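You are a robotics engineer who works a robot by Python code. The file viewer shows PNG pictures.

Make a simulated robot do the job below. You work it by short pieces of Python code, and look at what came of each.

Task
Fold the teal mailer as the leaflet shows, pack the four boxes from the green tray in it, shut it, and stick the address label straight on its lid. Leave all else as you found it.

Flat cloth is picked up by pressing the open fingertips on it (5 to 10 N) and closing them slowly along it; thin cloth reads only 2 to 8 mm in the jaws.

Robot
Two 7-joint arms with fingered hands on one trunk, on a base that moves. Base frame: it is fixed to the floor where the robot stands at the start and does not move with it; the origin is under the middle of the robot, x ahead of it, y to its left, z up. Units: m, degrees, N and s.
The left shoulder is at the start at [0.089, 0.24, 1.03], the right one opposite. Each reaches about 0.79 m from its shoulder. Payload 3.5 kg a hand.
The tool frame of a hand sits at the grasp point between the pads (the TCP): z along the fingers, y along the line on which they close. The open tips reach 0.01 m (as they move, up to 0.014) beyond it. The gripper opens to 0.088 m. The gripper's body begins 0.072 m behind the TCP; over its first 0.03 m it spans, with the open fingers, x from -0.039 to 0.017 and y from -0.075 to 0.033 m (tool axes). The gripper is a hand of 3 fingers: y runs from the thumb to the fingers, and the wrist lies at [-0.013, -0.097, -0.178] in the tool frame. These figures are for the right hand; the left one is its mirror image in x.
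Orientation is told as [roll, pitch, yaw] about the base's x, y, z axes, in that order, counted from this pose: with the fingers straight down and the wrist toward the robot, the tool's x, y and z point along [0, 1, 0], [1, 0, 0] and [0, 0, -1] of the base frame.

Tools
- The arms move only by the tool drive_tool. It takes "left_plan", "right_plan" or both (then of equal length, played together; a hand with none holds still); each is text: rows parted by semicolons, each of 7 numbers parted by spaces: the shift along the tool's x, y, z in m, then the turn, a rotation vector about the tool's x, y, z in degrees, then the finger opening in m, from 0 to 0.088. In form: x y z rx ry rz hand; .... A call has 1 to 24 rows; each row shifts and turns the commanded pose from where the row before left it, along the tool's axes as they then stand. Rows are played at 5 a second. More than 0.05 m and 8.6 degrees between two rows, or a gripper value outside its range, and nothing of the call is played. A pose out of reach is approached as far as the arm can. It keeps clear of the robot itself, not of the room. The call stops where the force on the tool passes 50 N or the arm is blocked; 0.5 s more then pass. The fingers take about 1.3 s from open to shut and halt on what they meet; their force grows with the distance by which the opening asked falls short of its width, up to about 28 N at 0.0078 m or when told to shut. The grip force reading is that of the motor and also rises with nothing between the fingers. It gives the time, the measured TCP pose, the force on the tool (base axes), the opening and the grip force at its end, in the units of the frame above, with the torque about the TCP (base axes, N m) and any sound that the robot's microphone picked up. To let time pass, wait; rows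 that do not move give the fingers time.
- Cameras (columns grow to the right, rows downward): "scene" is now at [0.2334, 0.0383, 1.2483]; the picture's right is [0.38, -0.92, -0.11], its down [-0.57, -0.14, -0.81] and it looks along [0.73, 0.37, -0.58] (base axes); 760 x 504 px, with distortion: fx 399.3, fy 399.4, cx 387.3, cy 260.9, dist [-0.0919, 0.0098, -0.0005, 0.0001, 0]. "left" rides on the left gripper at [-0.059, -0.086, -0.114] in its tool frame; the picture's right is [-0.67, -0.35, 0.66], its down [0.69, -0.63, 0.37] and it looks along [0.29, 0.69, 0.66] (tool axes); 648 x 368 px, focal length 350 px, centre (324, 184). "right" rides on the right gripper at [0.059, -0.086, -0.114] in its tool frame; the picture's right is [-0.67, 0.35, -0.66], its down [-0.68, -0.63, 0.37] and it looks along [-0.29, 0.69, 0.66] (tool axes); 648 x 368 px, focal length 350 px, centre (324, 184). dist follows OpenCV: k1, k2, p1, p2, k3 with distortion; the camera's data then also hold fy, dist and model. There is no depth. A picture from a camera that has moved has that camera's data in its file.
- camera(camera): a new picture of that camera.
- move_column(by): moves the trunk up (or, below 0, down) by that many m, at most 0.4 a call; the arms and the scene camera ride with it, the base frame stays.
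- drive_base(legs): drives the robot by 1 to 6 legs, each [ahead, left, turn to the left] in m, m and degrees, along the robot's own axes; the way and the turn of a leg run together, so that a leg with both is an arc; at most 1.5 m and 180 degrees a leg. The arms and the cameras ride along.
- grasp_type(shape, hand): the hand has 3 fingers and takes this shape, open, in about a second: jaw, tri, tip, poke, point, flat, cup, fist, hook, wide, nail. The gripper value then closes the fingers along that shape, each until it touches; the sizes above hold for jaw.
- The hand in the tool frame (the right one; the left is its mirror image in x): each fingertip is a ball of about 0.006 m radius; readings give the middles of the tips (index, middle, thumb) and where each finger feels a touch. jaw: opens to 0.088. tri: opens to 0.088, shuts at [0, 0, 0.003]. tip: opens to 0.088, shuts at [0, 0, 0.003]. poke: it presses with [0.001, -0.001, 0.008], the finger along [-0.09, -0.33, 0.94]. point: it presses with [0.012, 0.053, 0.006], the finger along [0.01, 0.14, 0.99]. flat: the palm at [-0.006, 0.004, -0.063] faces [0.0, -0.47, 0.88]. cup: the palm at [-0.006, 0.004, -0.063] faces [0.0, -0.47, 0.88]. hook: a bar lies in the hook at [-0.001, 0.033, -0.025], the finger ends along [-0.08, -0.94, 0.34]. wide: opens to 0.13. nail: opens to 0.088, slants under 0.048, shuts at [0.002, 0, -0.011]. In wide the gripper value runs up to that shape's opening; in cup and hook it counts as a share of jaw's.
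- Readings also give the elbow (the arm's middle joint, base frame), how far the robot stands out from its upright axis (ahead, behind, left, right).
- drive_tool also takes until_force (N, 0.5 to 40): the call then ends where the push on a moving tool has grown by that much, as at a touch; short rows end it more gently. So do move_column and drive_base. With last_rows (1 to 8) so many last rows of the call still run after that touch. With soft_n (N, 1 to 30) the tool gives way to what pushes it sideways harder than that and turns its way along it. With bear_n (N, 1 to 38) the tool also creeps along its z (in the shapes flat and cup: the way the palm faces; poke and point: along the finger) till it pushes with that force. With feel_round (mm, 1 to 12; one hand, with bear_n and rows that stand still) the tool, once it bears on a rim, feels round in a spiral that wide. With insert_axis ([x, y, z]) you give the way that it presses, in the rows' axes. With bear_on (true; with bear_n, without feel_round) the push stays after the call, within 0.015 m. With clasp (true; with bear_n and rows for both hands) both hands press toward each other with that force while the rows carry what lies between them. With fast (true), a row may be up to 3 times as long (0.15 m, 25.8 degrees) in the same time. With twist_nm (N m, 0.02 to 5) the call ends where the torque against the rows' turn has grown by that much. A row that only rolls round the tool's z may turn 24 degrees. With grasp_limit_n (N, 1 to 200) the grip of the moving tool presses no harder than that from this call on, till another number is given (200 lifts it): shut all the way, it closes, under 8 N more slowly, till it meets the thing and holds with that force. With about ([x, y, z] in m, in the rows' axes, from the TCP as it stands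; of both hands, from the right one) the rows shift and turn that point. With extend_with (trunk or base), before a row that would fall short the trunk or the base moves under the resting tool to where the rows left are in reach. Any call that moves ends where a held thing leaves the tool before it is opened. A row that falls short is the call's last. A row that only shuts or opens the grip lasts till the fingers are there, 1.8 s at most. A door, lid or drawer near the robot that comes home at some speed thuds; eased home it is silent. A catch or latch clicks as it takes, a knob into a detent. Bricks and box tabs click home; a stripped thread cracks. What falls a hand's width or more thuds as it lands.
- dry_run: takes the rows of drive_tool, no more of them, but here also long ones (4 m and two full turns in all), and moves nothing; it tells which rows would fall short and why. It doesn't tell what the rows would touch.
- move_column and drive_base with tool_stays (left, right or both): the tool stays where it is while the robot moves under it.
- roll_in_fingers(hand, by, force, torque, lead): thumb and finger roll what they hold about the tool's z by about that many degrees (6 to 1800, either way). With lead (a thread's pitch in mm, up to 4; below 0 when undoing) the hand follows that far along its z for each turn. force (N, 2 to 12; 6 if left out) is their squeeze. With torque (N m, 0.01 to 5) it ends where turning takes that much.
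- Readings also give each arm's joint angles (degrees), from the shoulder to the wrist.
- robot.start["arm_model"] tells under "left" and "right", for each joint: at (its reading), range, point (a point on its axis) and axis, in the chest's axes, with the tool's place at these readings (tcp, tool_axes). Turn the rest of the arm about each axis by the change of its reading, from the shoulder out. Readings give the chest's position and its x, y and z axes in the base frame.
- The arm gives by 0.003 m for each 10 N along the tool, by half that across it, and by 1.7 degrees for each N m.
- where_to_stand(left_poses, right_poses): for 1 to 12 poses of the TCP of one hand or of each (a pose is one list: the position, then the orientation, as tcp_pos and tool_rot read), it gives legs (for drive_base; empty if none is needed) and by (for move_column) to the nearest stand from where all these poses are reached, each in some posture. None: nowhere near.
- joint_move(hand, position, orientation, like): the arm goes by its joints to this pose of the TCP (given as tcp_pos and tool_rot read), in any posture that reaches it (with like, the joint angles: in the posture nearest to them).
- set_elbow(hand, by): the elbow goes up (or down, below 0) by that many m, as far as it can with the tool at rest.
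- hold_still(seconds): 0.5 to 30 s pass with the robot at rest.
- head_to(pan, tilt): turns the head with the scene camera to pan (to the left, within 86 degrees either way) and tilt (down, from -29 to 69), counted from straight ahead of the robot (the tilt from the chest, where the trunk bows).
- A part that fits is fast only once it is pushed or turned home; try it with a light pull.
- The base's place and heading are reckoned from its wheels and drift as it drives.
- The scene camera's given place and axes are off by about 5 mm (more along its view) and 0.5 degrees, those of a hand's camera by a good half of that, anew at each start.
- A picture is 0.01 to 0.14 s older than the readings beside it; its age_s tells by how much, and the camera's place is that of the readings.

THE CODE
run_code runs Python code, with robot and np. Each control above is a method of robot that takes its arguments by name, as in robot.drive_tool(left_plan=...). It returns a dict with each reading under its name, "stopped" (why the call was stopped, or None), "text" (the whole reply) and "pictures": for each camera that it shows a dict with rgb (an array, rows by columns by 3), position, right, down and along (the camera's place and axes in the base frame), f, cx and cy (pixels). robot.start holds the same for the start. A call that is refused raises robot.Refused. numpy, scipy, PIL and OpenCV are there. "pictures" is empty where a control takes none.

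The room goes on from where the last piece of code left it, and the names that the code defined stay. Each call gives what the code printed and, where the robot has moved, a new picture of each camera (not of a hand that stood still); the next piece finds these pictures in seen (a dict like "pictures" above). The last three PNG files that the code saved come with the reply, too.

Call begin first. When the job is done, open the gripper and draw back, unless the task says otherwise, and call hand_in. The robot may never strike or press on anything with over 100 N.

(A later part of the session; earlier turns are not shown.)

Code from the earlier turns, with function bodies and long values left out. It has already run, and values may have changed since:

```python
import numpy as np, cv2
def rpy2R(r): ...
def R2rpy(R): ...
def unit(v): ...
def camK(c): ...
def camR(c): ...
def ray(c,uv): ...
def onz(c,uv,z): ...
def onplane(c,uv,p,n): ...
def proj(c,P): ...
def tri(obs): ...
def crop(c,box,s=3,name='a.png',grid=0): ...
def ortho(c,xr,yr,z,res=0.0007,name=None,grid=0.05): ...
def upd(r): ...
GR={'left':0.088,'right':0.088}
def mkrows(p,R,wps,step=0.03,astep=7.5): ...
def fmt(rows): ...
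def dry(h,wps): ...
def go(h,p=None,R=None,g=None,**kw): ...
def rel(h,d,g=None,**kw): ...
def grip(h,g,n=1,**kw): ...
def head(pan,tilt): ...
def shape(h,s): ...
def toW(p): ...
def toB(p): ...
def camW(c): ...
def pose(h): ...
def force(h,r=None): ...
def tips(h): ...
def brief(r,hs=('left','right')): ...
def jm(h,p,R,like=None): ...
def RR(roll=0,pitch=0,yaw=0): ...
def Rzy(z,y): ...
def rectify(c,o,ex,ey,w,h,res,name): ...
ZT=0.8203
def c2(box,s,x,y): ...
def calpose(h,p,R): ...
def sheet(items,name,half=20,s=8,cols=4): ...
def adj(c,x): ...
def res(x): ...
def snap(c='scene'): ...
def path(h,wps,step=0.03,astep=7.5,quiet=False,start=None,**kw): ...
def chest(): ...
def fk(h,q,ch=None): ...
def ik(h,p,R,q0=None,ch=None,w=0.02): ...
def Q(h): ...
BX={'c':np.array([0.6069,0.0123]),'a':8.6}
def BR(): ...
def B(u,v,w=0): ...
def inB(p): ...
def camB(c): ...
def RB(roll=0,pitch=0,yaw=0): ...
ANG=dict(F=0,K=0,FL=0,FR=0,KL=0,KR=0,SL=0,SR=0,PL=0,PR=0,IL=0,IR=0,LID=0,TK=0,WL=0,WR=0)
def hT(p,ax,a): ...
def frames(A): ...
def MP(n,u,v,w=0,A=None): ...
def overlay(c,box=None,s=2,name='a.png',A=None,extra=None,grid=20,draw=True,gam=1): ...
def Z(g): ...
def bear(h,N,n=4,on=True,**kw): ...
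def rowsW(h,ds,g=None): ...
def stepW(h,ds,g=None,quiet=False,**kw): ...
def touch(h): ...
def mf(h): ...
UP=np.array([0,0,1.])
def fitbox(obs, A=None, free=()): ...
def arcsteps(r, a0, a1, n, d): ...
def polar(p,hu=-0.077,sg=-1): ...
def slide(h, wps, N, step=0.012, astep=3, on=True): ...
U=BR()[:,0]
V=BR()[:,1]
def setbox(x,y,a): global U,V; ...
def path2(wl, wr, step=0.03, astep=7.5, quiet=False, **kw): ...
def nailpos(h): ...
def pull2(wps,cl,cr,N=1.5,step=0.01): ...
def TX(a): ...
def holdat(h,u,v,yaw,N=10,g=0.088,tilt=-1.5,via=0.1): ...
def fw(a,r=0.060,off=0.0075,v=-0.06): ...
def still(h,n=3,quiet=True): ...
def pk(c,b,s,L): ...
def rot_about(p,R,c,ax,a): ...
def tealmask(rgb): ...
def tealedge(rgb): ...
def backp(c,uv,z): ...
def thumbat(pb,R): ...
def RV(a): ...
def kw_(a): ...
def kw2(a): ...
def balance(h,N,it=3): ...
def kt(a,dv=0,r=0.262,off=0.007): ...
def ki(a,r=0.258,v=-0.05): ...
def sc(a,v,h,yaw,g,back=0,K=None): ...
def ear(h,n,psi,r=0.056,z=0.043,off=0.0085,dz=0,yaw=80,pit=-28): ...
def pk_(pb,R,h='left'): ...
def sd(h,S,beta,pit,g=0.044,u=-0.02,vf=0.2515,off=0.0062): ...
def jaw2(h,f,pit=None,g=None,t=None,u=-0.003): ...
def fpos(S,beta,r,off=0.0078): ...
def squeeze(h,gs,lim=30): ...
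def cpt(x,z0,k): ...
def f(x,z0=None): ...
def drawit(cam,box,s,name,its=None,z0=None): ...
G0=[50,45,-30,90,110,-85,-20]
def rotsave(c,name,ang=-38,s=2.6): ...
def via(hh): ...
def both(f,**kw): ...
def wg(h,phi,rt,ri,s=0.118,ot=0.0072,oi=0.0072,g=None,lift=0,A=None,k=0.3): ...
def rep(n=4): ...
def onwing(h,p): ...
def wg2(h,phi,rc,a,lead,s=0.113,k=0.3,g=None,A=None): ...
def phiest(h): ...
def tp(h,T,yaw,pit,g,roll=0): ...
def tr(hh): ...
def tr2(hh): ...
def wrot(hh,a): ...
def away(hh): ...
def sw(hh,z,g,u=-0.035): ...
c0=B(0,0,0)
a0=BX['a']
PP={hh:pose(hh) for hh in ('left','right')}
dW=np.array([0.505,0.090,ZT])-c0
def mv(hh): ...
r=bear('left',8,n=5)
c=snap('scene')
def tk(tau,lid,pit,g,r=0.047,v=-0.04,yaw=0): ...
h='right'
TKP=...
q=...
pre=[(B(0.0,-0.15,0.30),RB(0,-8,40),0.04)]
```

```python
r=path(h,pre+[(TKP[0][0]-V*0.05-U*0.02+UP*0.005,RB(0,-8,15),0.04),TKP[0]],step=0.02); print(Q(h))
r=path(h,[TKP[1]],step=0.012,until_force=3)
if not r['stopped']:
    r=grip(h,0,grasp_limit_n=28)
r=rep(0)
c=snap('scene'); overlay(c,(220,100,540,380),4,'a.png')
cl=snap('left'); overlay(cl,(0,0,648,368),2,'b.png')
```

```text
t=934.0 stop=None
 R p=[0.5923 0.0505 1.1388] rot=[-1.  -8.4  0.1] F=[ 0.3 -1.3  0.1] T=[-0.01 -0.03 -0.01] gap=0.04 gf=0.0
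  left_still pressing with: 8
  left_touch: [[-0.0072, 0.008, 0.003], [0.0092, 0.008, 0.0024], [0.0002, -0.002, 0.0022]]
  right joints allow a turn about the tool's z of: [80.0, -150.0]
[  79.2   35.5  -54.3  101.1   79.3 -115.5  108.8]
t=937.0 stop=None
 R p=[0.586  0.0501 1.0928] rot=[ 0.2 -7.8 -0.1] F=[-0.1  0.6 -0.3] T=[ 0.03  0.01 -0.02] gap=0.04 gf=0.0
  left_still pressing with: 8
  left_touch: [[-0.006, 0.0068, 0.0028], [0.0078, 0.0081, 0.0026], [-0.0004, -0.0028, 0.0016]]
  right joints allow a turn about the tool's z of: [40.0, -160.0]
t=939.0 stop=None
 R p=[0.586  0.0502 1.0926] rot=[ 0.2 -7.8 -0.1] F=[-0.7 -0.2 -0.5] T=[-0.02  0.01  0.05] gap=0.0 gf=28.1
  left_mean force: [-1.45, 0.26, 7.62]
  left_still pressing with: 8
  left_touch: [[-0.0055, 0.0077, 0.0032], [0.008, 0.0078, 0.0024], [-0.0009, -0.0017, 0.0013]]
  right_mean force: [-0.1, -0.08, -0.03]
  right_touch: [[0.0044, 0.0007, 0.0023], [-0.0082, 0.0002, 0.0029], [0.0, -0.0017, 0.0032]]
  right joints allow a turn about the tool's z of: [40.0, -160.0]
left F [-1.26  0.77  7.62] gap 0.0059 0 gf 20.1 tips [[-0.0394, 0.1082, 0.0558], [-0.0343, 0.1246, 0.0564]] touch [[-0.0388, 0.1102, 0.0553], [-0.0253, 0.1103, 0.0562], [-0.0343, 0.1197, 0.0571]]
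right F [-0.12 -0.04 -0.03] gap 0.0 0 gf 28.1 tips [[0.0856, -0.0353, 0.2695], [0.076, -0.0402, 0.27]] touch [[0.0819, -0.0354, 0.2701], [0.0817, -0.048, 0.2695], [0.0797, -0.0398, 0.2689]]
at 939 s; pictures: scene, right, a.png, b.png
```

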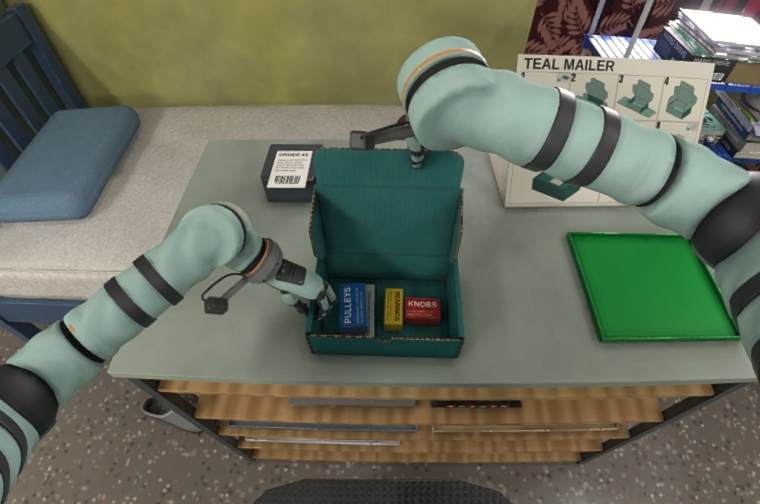

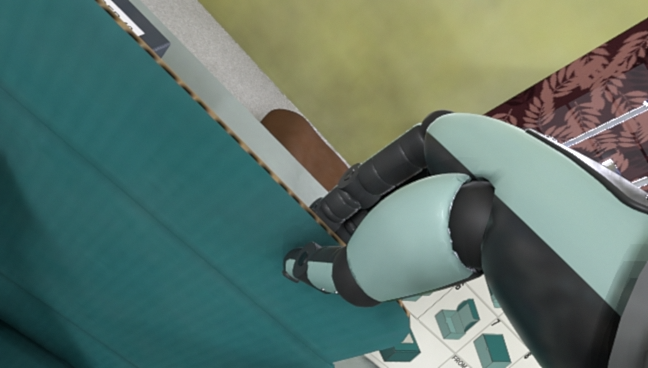

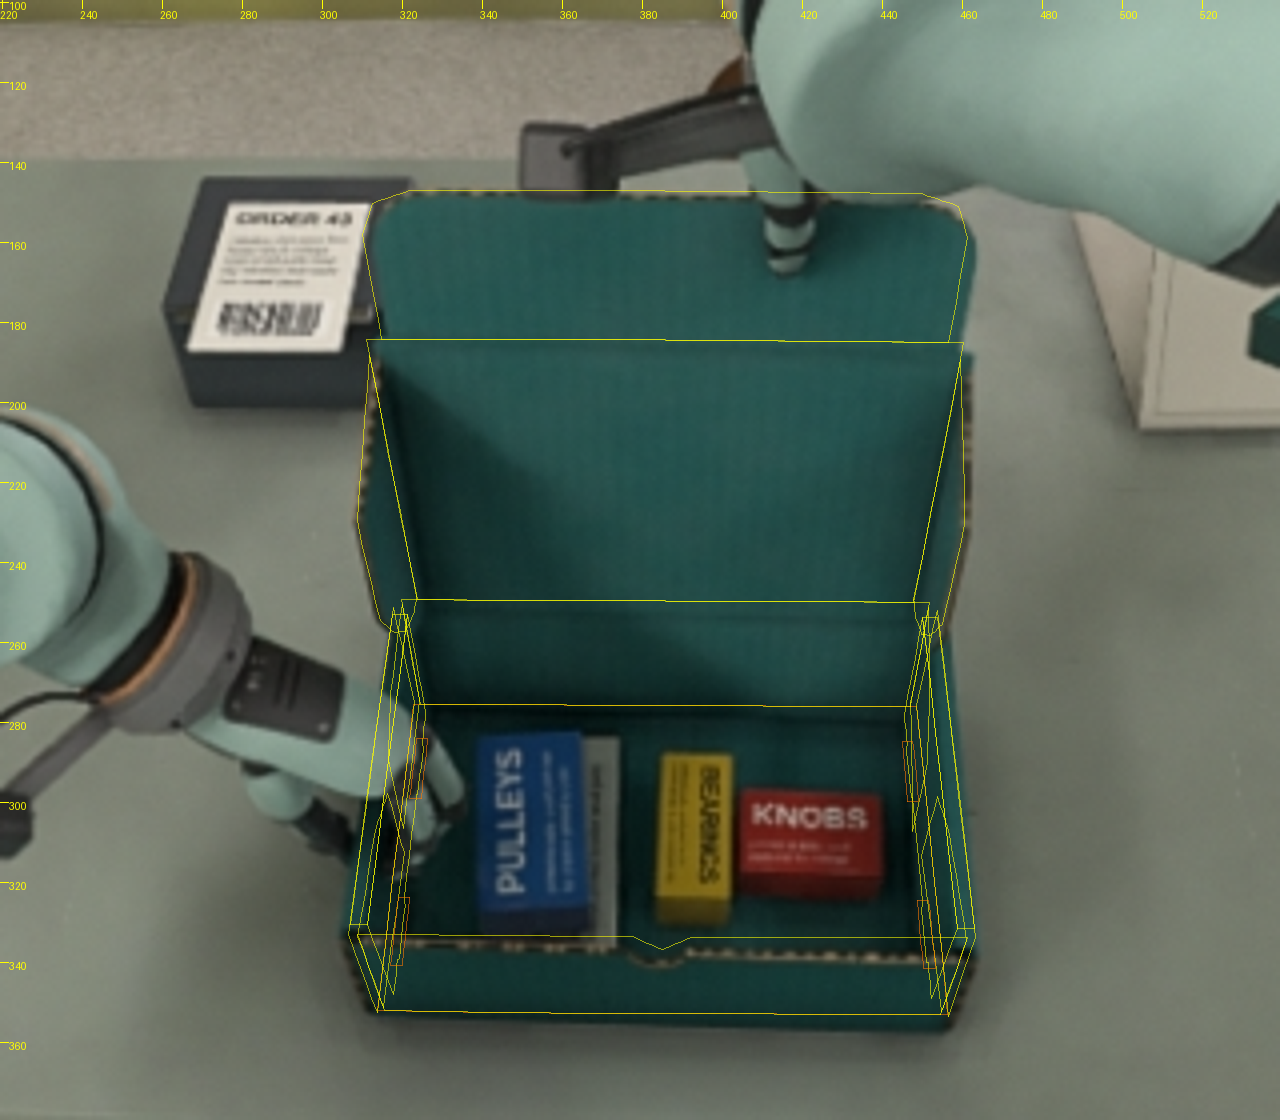

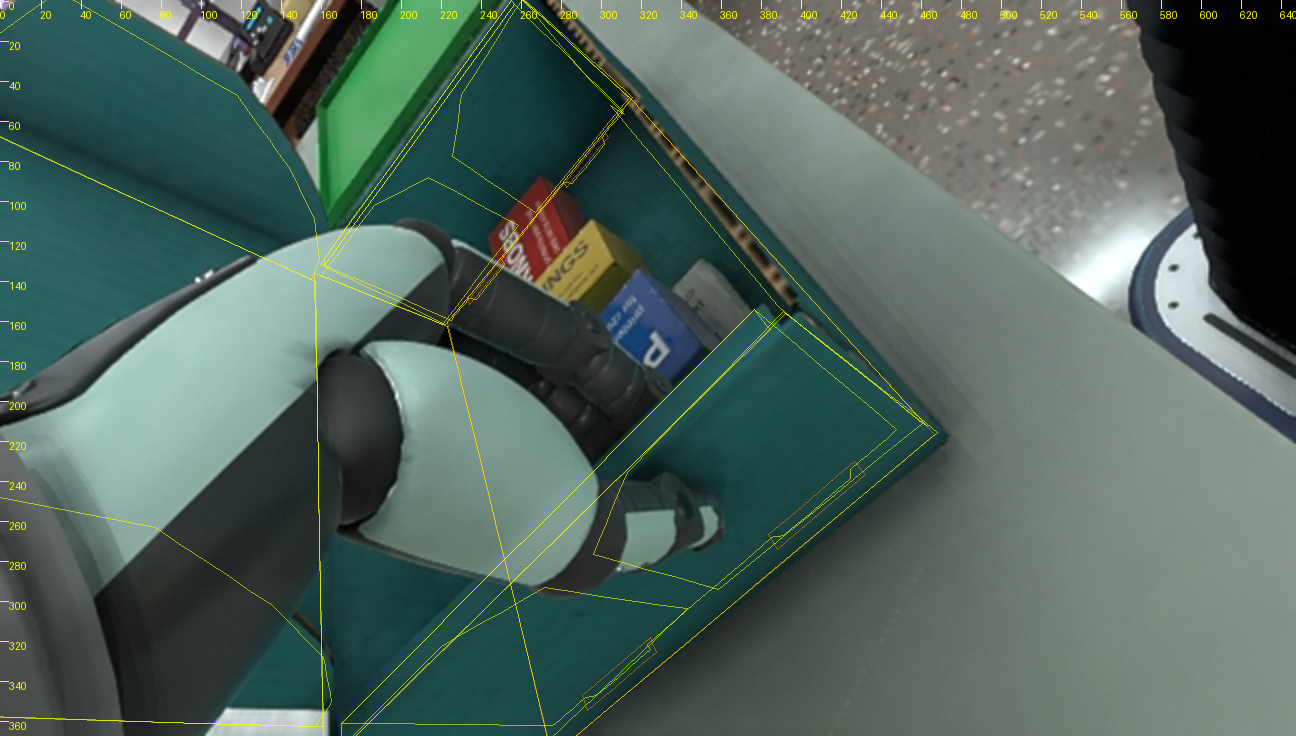

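```python
setbox(0.5012,0.0893,-1.3); ANG['LID']=3
def tkest():
    t=inB(tips('right')); P=((t[0]+t[1])/2+t[2])/2; H=inB(MP('LID',0.149,0)); d=np.hypot(P[0]-H[0],P[2]-H[2])
    r=0.047; L=0.15; cs=np.clip((d*d-L*L-r*r)/(2*L*r),-1,1); tau=np.arccos(cs)
    el=np.arctan2(P[2]-H[2],H[0]-P[0])+np.arctan2(r*np.sin(tau),L+r*np.cos(tau))
    return round(np.degrees(tau),1),round(np.degrees(el),1),round(d,4)
print(tkest())
for w in [tk(12,7,-32,0,v=-0.039),tk(28,7,-48,0,v=-0.039),tk(45,4,-58,0,v=-0.039)]:
    r=path(h,[w],step=0.004,astep=4,until_force=20,quiet=True); st=r['stopped']
    r=still(h,4); print(mf(h),mf('left'),r['right_finger_gap'],r['right_finger_force'],tkest(),st)
    if st: break
c=snap('scene'); overlay(c,(220,100,540,380),4,'a.png',A={'TK':45,'LID':4})
cr=snap('right'); overlay(cr,(0,0,648,368),2,'b.png',A={'TK':45,'LID':4})
```

```text
(np.float64(2.7), np.float64(91.6), np.float64(0.197))
[0.18 0.44 0.13] [-2.24  0.24  7.41] 0.0 28.5 (np.float64(13.2), np.float64(87.3), np.float64(0.196)) None
[-1.    1.93  0.33] [-0.48 -0.48  7.56] 0.0 28.3 (np.float64(14.7), np.float64(84.0), np.float64(0.1958)) None
[-1.58  4.73  8.43] [ 0.47 -0.9   7.76] 0.0 28.0 (np.float64(37.0), np.float64(88.3), np.float64(0.1897)) None
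at 946 s; pictures: scene, right, a.png, b.png
```

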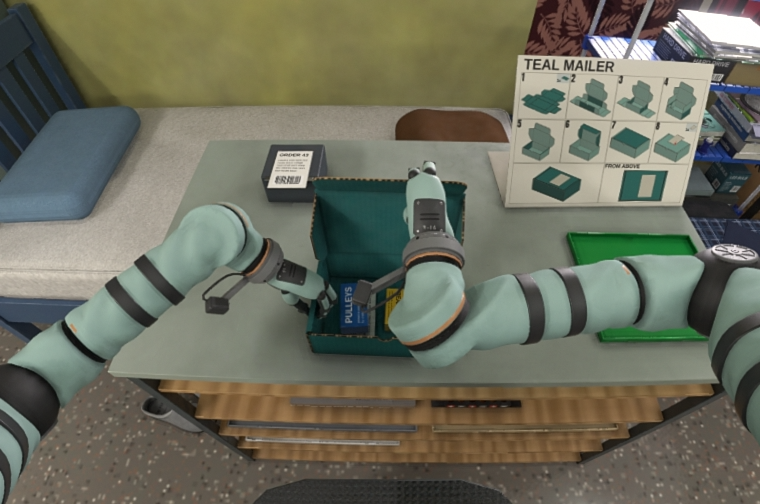

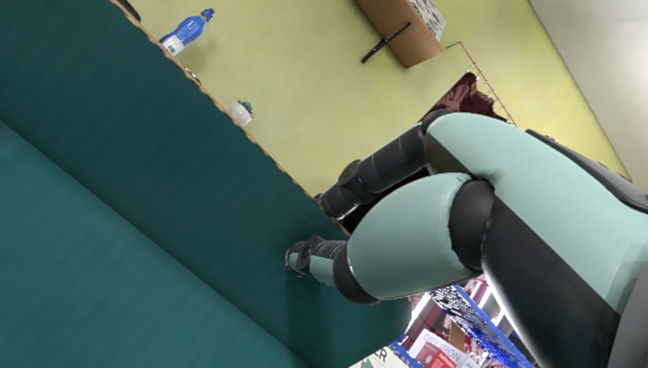

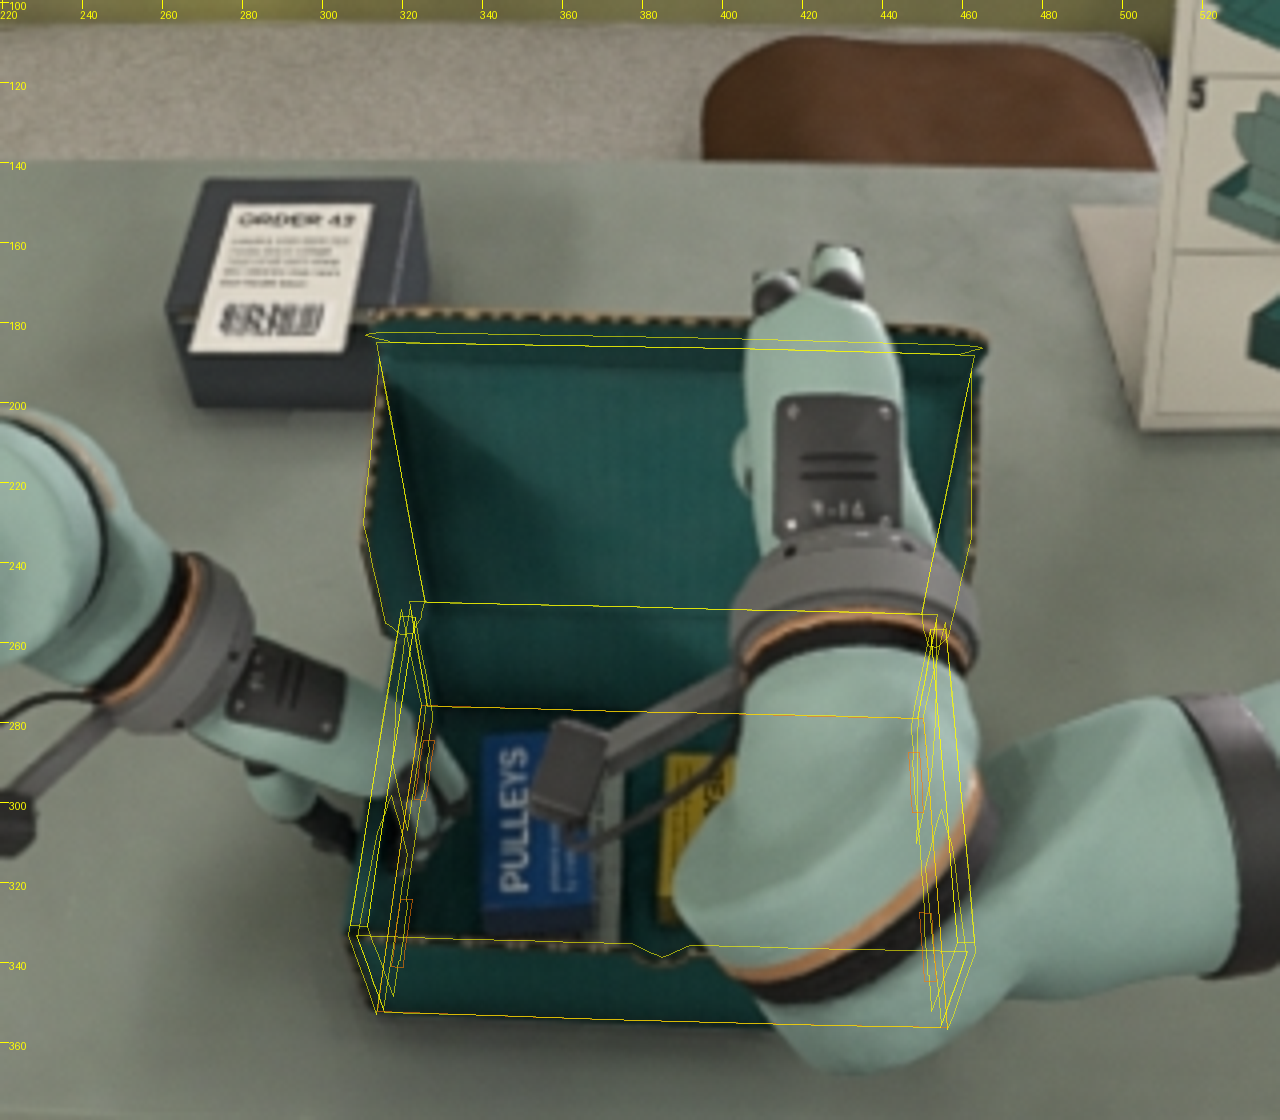

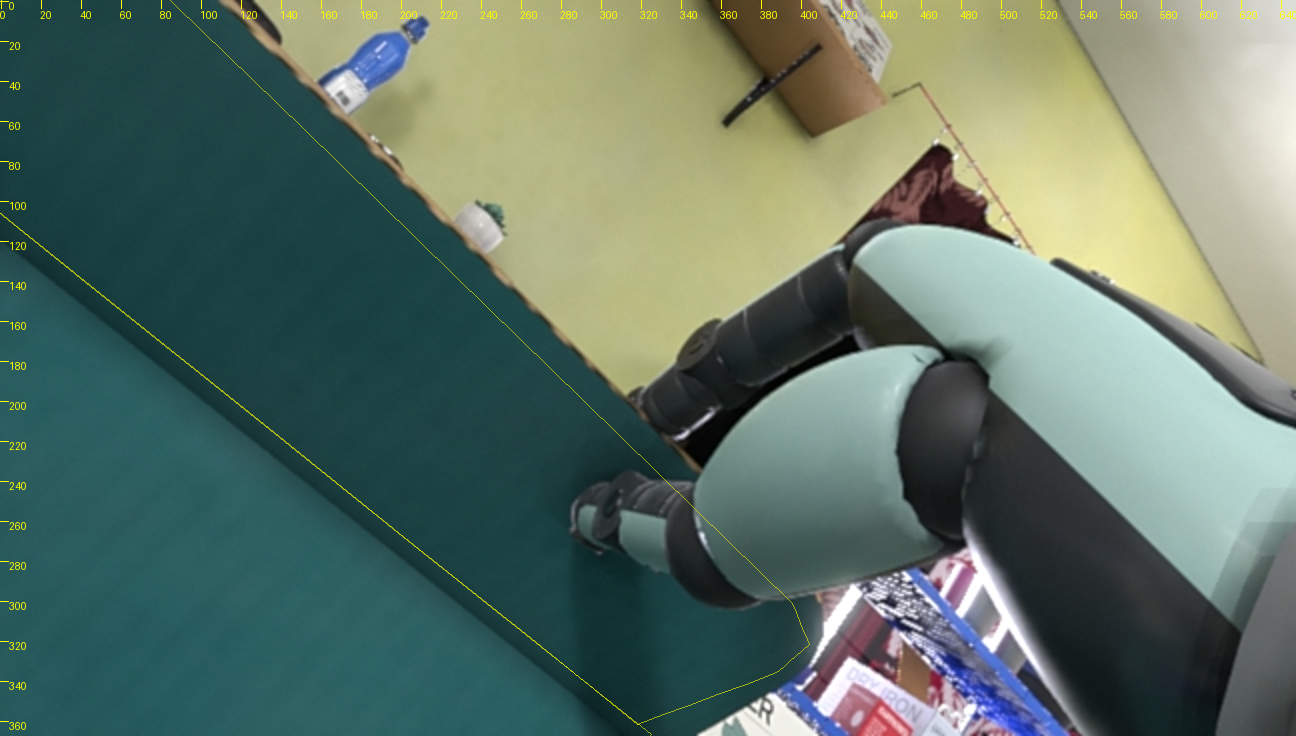

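```python
for w in [tk(62,2,-66,0,v=-0.036),tk(80,0,-74,0,v=-0.036),tk(92,-2,-80,0,v=-0.036),tk(102,-3,-84,0,v=-0.036)]:
    r=path(h,[w],step=0.004,astep=4,until_force=15,quiet=True); st=r['stopped']
    r=still(h,4); print(mf(h),mf('left'),r['right_finger_gap'],r['right_finger_force'],tkest(),st)
    if st: break
c=snap('scene'); overlay(c,(220,100,540,380),4,'a.png',A={'TK':100,'LID':-3})
cr=snap('right'); overlay(cr,(0,0,648,368),2,'b.png',A={'TK':100,'LID':-3})
```

```text
[-1.28  1.52  7.39] [-0.62 -0.13  7.29] 0.0 28.6 (np.float64(63.0), np.float64(91.8), np.float64(0.1764)) None
[-1.16 -2.47  5.33] [-0.62  1.01  7.28] 0.0 28.1 (np.float64(80.3), np.float64(93.9), np.float64(0.1646)) None
[-0.9  -3.47  4.94] [-0.61  0.81  6.55] 0.0 27.8 (np.float64(95.0), np.float64(96.1), np.float64(0.1532)) None
[-0.78 -0.18  5.92] [0.18 0.35 7.54] 0.0 27.9 (np.float64(101.9), np.float64(96.9), np.float64(0.1476)) None
at 954 s; pictures: scene, right, a.png, b.png
```

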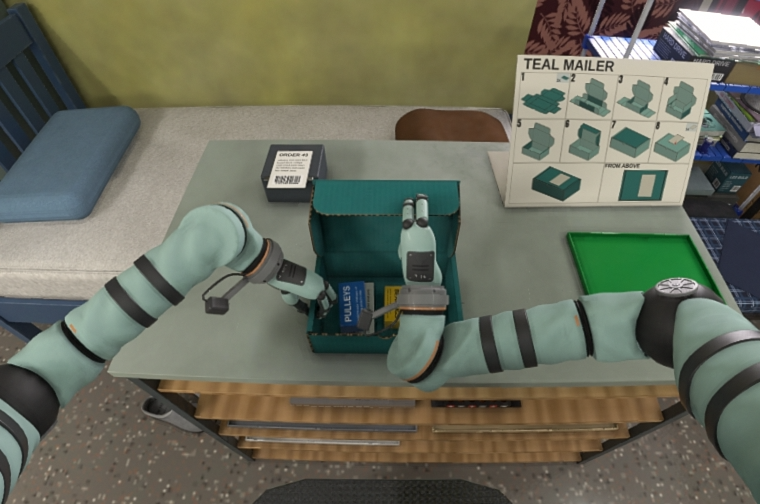

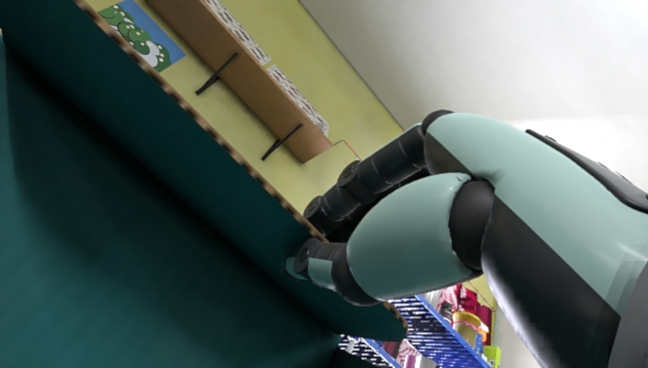

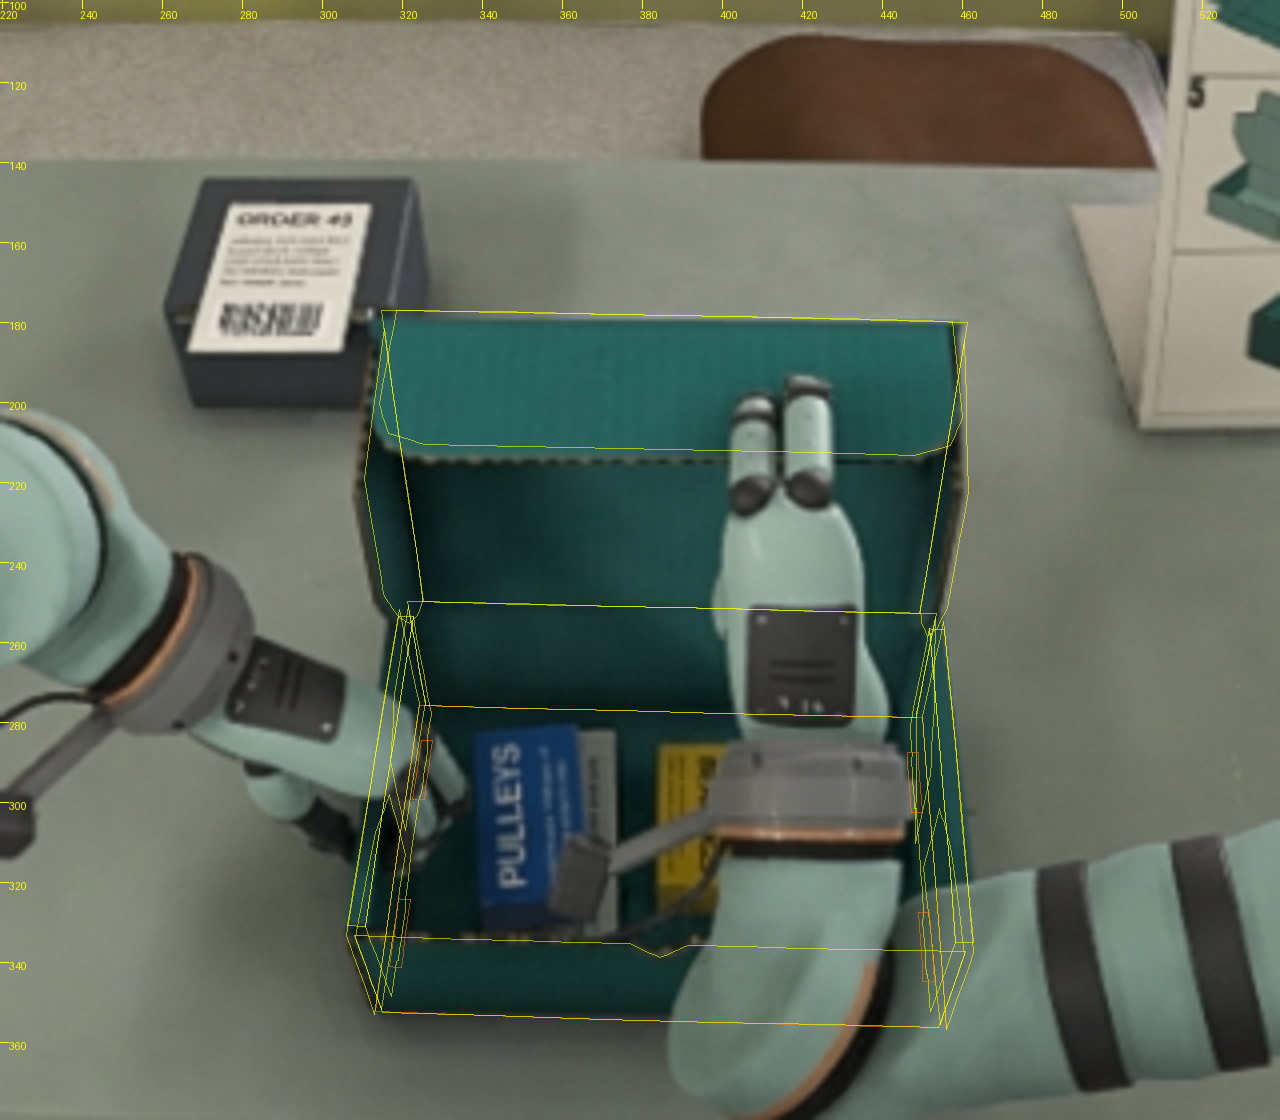

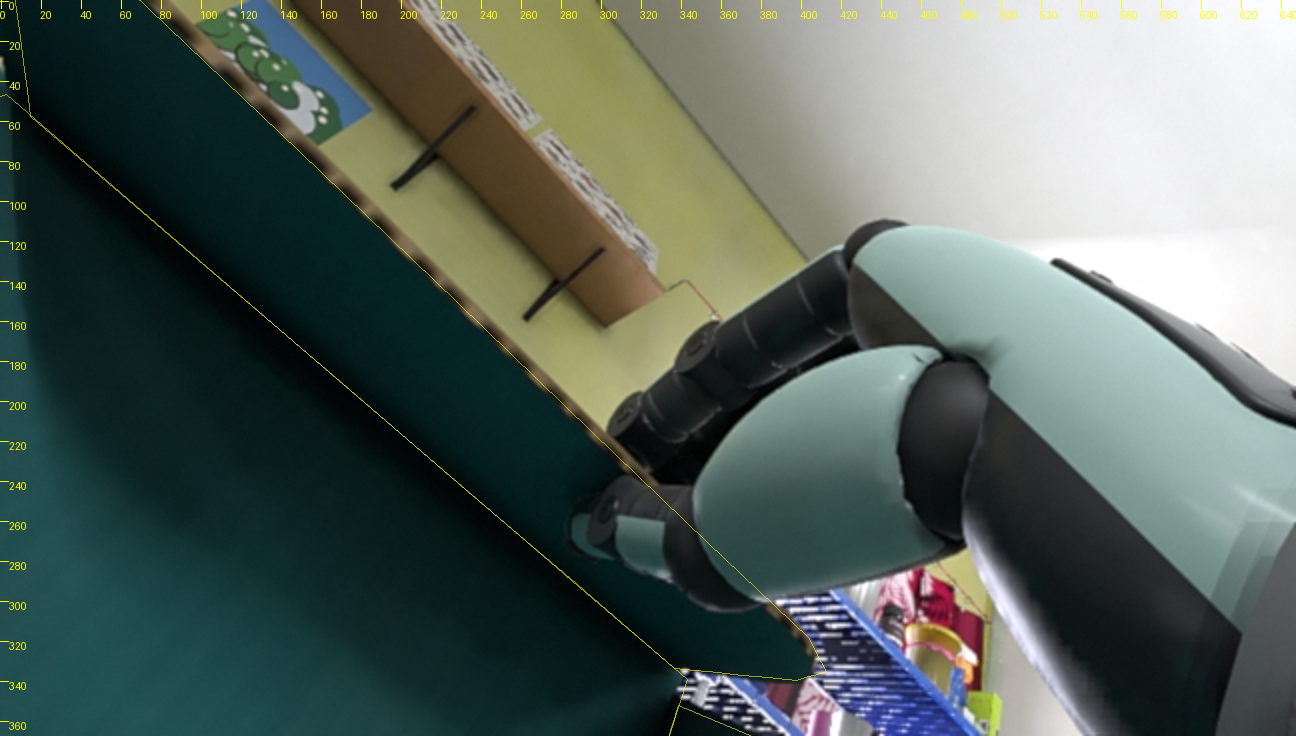

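```python
for w in [tk(85,0,-78,0,v=-0.037),tk(68,3,-68,0,v=-0.037)]:
    r=path(h,[w],step=0.005,astep=4,quiet=True); st=r['stopped']
    r=still(h,4); print(mf(h),tkest(),st)
r=grip(h,0.04,quiet=True)
p,R=pose(h)
r=path(h,[(p-R[:,2]*0.045,R,0.04),(B(-0.03,-0.12,0.30),RB(0,-35,25),0.04),(B(-0.02,-0.2,0.29),RB(0,-10,65),0.04)],step=0.02,quiet=True); print(Q(h))
c=snap('scene'); overlay(c,(220,100,540,380),4,'a.png',A={'TK':65,'LID':3})
cr=snap('right'); overlay(cr,(0,0,648,368),2,'b.png',A={'TK':65,'LID':3})
```

```text
[-0.49  1.55  1.45] (np.float64(88.3), np.float64(93.8), np.float64(0.1585)) None
[ 0.35  2.04 -0.18] (np.float64(69.3), np.float64(91.5), np.float64(0.1723)) None
t=959.9 stop=None
 R p=[0.5403 0.0511 1.0628] rot=[ -0.1 -68.1  -1.1] F=[-0.1  0.1  0.4] T=[-0.02 -0.02  0.  ] gap=0.0396 gf=0.1
  left_mean force: [-0.04, 0.18, 8.23]
  left_still pressing with: 8
  left_touch: [[-0.0039, 0.0079, 0.003], [0.01, 0.0077, 0.0021], [0.0, -0.0022, 0.0019]]
  right_mean force: [-0.09, 0.4, -0.21]
  right joints allow a turn about the tool's z of: [70.0, -150.0]
[  8.3  -1.4 -14.8 143.8  23.2 -81.2  22.3]
at 963 s; pictures: scene, right, a.png, b.png
```

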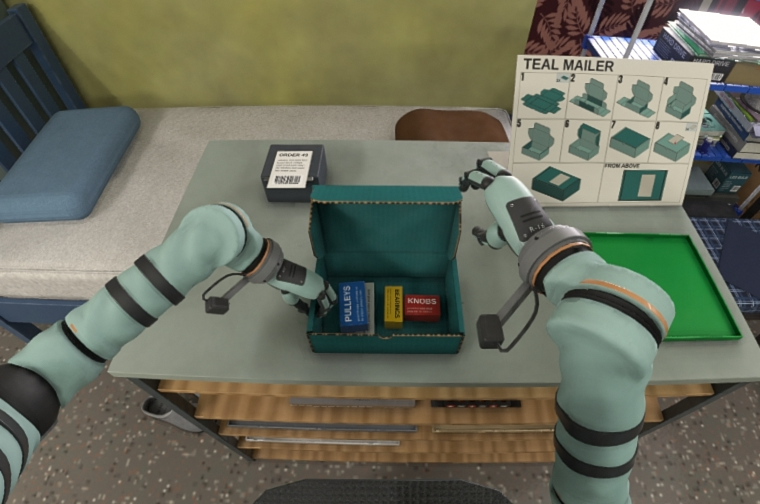

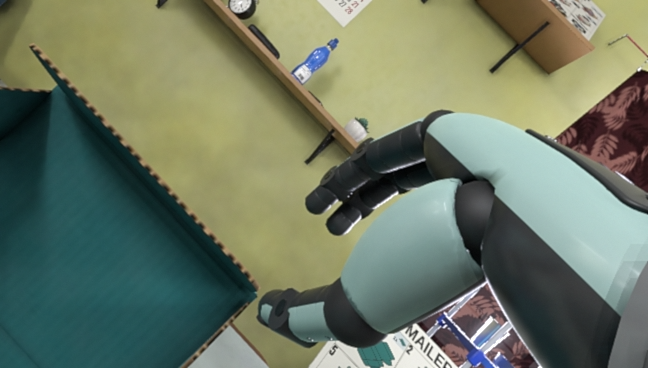

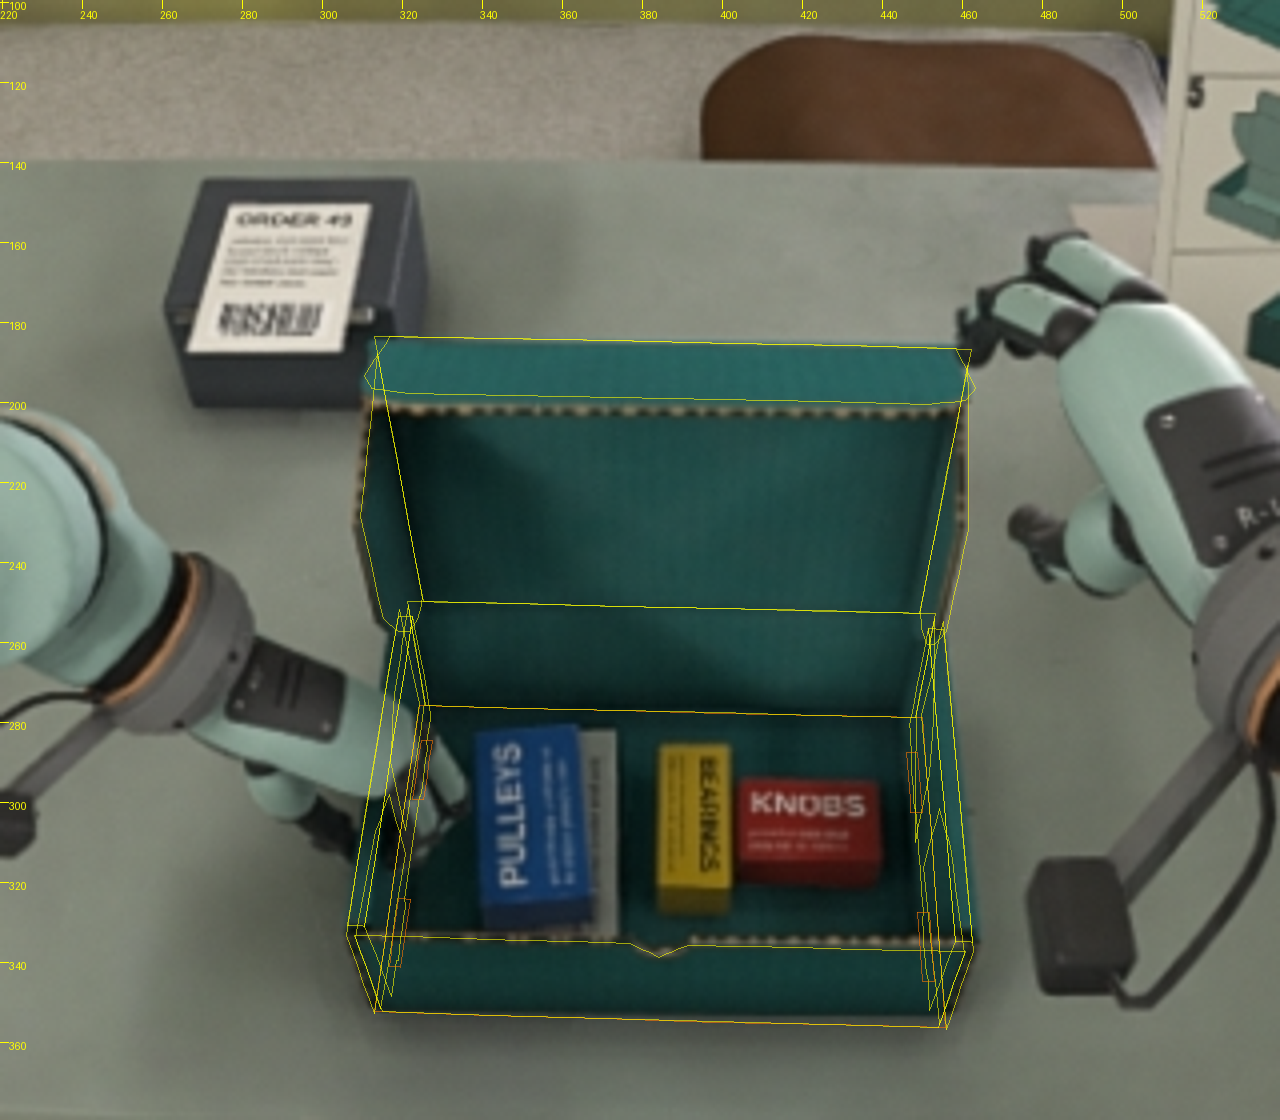

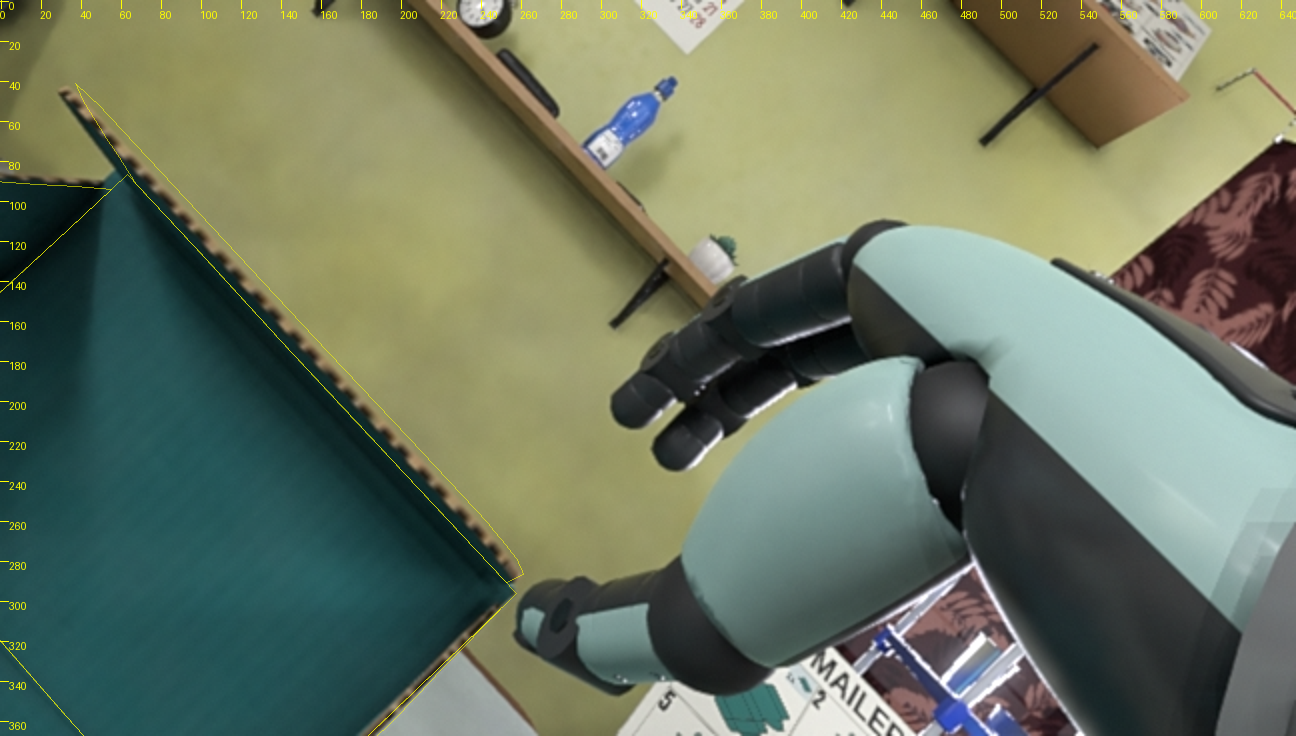

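```python
ANG.update(TK=68,LID=4); setbox(0.5035,0.0897,-0.5)
print(inB(pose(h)[0]),pose(h)[1].round(2))
p,R=pose(h)
r=path(h,[(p-V*0.06,R,0.04)],quiet=True); print(inB(pose(h)[0]),Q(h))
pt=B(-0.03,-0.24,0.30); Rt=RB(0,-10,50); q=ik(h,pt,Rt,G0); print(q)
r=jm(h,pt,Rt,like=list(map(float,q[0])))
r=stepW('left',[UP*0.002],quiet=True)
r=grip('left',0.036,quiet=True)
r=path('left',[(B(-0.033,0.115,0.11),RB(0,0,-90),0.036)],quiet=True)
RS=RV(V*-35)@RB(0,0,-94)
def fs(u,z=0.035): return (B(u,0.03,z)-RS@np.array([0.004,0,0.002]),RS,0.088)
w=[(B(-0.11,0.10,0.12),RV(V*-20)@RB(0,0,-92),0.088),fs(-0.105,0.08),fs(-0.095)]
d=dry('left',w); print(d)
if d.startswith('every'):
    r=path('left',w,step=0.02); print(Q('left'),inB(tips('left')))
c=snap('scene'); overlay(c,(220,100,540,420),4,'a.png')
```

```text
[-0.0259 -0.0989  0.2901] [[-0.32  0.68  0.67]
 [ 0.95  0.25  0.2 ]
 [-0.03  0.7  -0.72]]
[-0.0243 -0.1019  0.2889] [  6.7  -7.7 -12.2 143.7  24.8 -81.2  14.7]
(array([ 28.,  72.,  -8., 122., 112., -76.,  15.]), 0.0, 0.0, array([ 0.19, -0.42,  1.17]))
t=967.1 stop=None
 R p=[ 0.4729 -0.1492  1.1193] rot=[  0.3 -10.1  49.6] F=[-0.8 -0.7  0.2] T=[-0.02 -0.   -0.02] gap=0.0403 gf=0.0
  left_still pressing with: 8
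  left_touch: [[-0.0026, 0.0075, 0.003], [0.0093, 0.0081, 0.0018], [0.0009, -0.0015, 0.0025]]
  q [29.1, 75.0, -9.8, 122.9, 111.6, -73.5, 16.7] elbow [ 0.1883 -0.4293  1.1856]
t=969.0 stop=None
 L p=[0.4711 0.2077 0.8744] rot=[  0.3  -0.2 -90.3] F=[0.1 0.6 0.3] T=[-0.05 -0.01  0.01] gap=0.0362 gf=0.2
  left_mean force: [-0.26, 0.05, 1.45]
  right_mean force: [0.14, 0.39, -0.04]
  left joints allow a turn about the tool's z of: [210.0, -130.0]
every row is in reach
left fingertips at the last pose, as now bent (base frame): [[0.426, 0.122, 0.86], [0.437, 0.126, 0.852], [0.416, 0.17, 0.857]]
t=973.1 stop=stopped in row 11 (left hand): the arm was blocked (hand on something outside); the commanded pose is now the measured one
 L p=[0.4097 0.1212 0.8776] rot=[-32.6  -3.2 -93.9] F=[0.4 0.8 5.6] T=[-0.18 -0.29  0.06] gap=0.0864 gf=0.0
  left joints allow a turn about the tool's z of: [50.0, -180.0]
  the left wrist leant on something, up to 57 N: 
  hardest press of base, trunk or arm so far: 57 N
  stops so far: 1
  stopped in row 11 (left hand): the arm was blocked (hand on something outside); the commanded pose is now the measured one
[ 46.6  25.4 -50.5  73.9 129.6 -97.9 -13.8] [[-0.1021 -0.0145  0.06  ]
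 [-0.0899 -0.0188  0.0526]
 [-0.093   0.0804  0.0537]]
at 973 s; hardest press of base, trunk or arm so far: 57 N; pictures: scene, right, left, a.png
```

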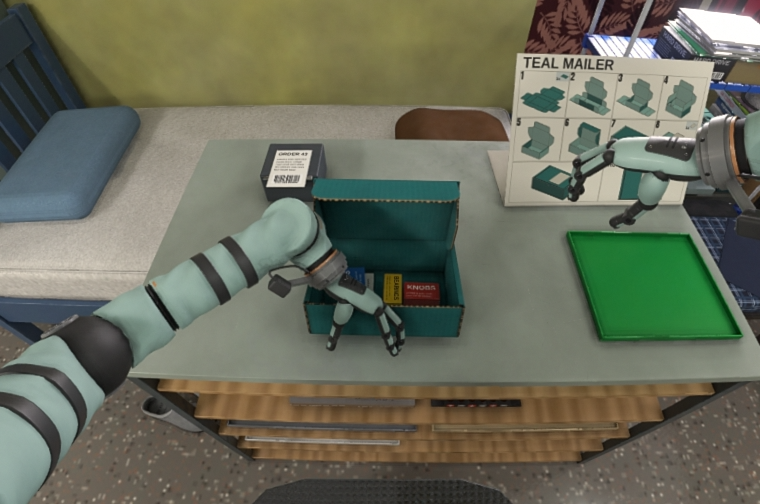

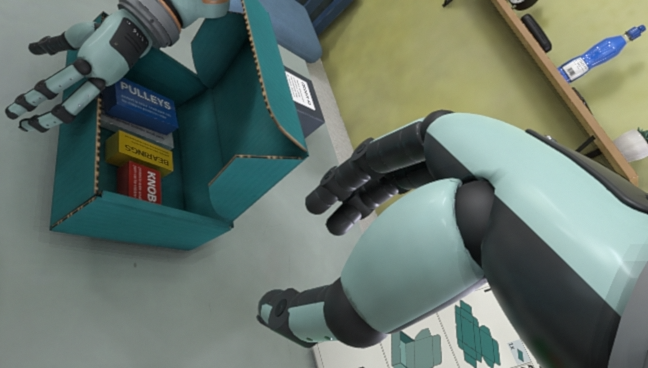

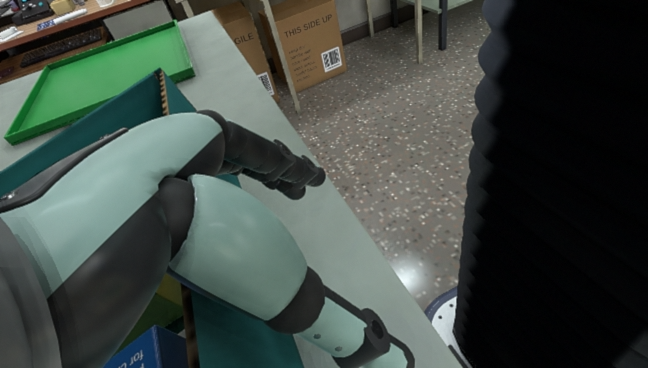

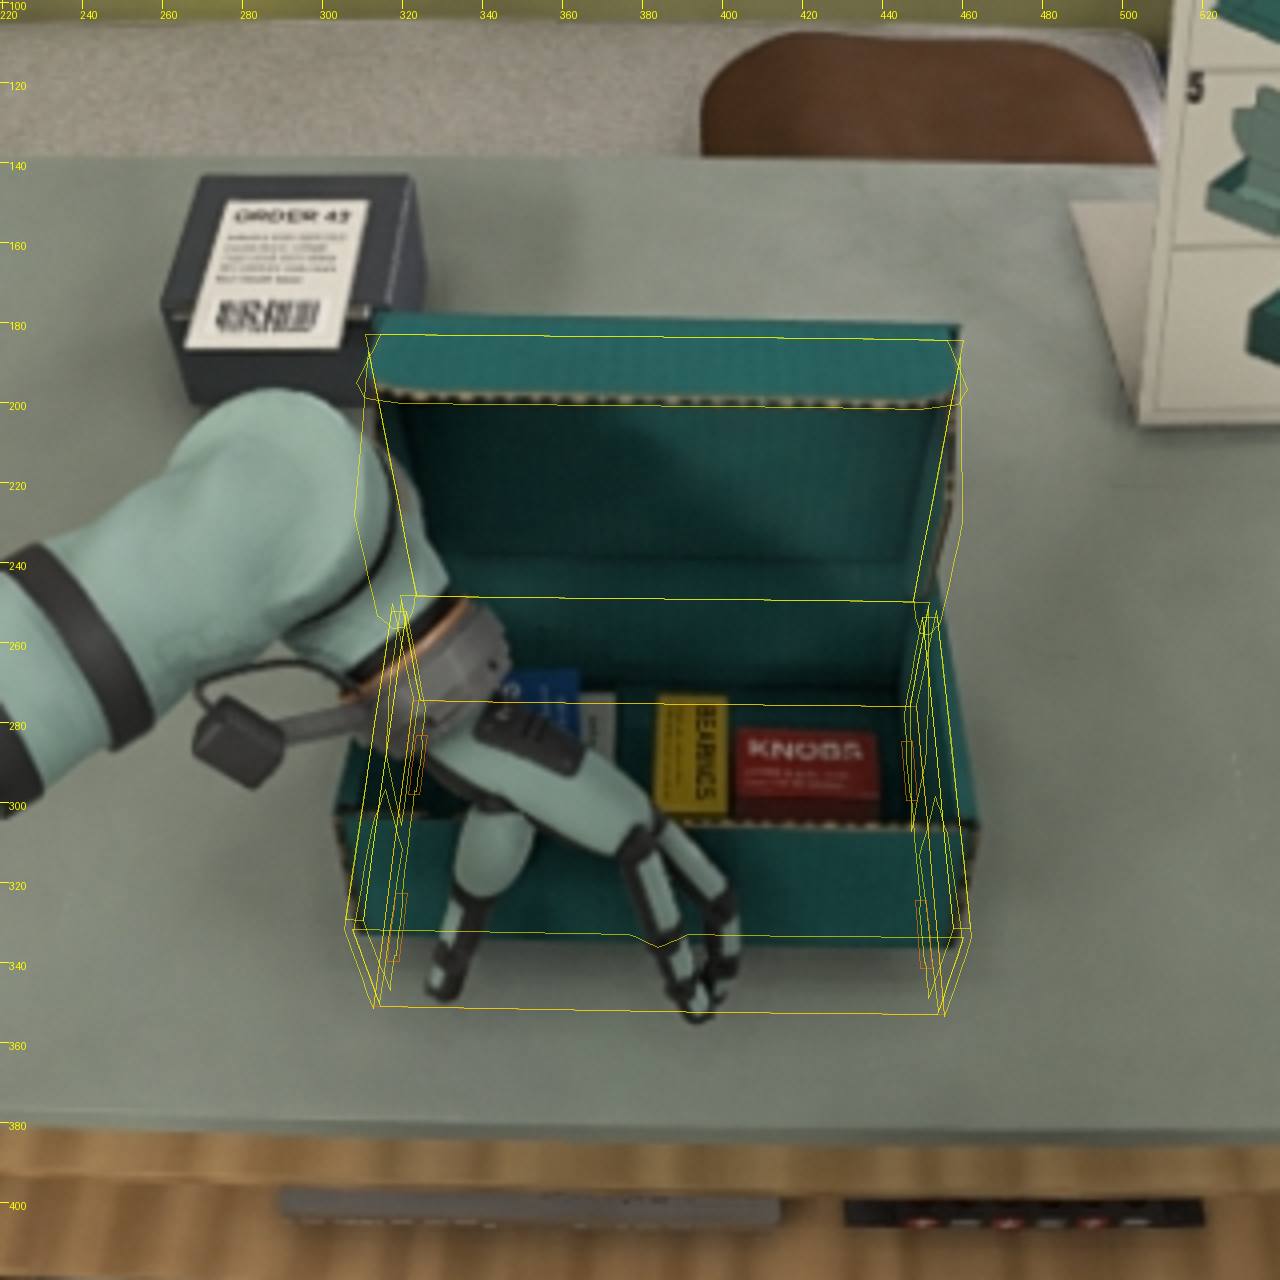

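```python
p,R=pose('left'); print('wrist',inB(p+R@np.array([0.013,-0.097,-0.178])))
r=stepW('left',[UP*0.003-U*0.001]*8,g=0.088)
r=stepW('left',[UP*0.006-U*0.004]*6)
print(inB(tips('left')))
c=snap('scene'); overlay(c,(220,100,540,420),4,'a.png')
cr=snap('right'); overlay(cr,(0,0,400,300),3,'b.png')
```

```text
wrist [0.0169 0.1315 0.1944]
t=975.5 stop=None
 L p=[0.4038 0.1213 0.9023] rot=[-32.6  -3.1 -93.9] F=[ 0.6 -0.6  0.2] T=[-0.    0.04  0.01] gap=0.0864 gf=0.0
  left joints allow a turn about the tool's z of: [40.0, -170.0]
  the left wrist leant on something, up to 32 N: 
  hardest press of base, trunk or arm so far: 57 N
  stops so far: 1
t=977.1 stop=None
 L p=[0.3793 0.1232 0.939 ] rot=[-32.6  -3.1 -93.9] F=[ 0.9  0.2 -0.5] T=[-0.01 -0.01 -0.01] gap=0.0864 gf=0.0
  left joints allow a turn about the tool's z of: [40.0, -170.0]
  hardest press of base, trunk or arm so far: 57 N
  stops so far: 1
[[-0.1326 -0.0128  0.1213]
 [-0.1204 -0.0171  0.1139]
 [-0.1235  0.0821  0.1152]]
at 977 s; hardest press of base, trunk or arm so far: 57 N; pictures: scene, left, a.png, b.png
```

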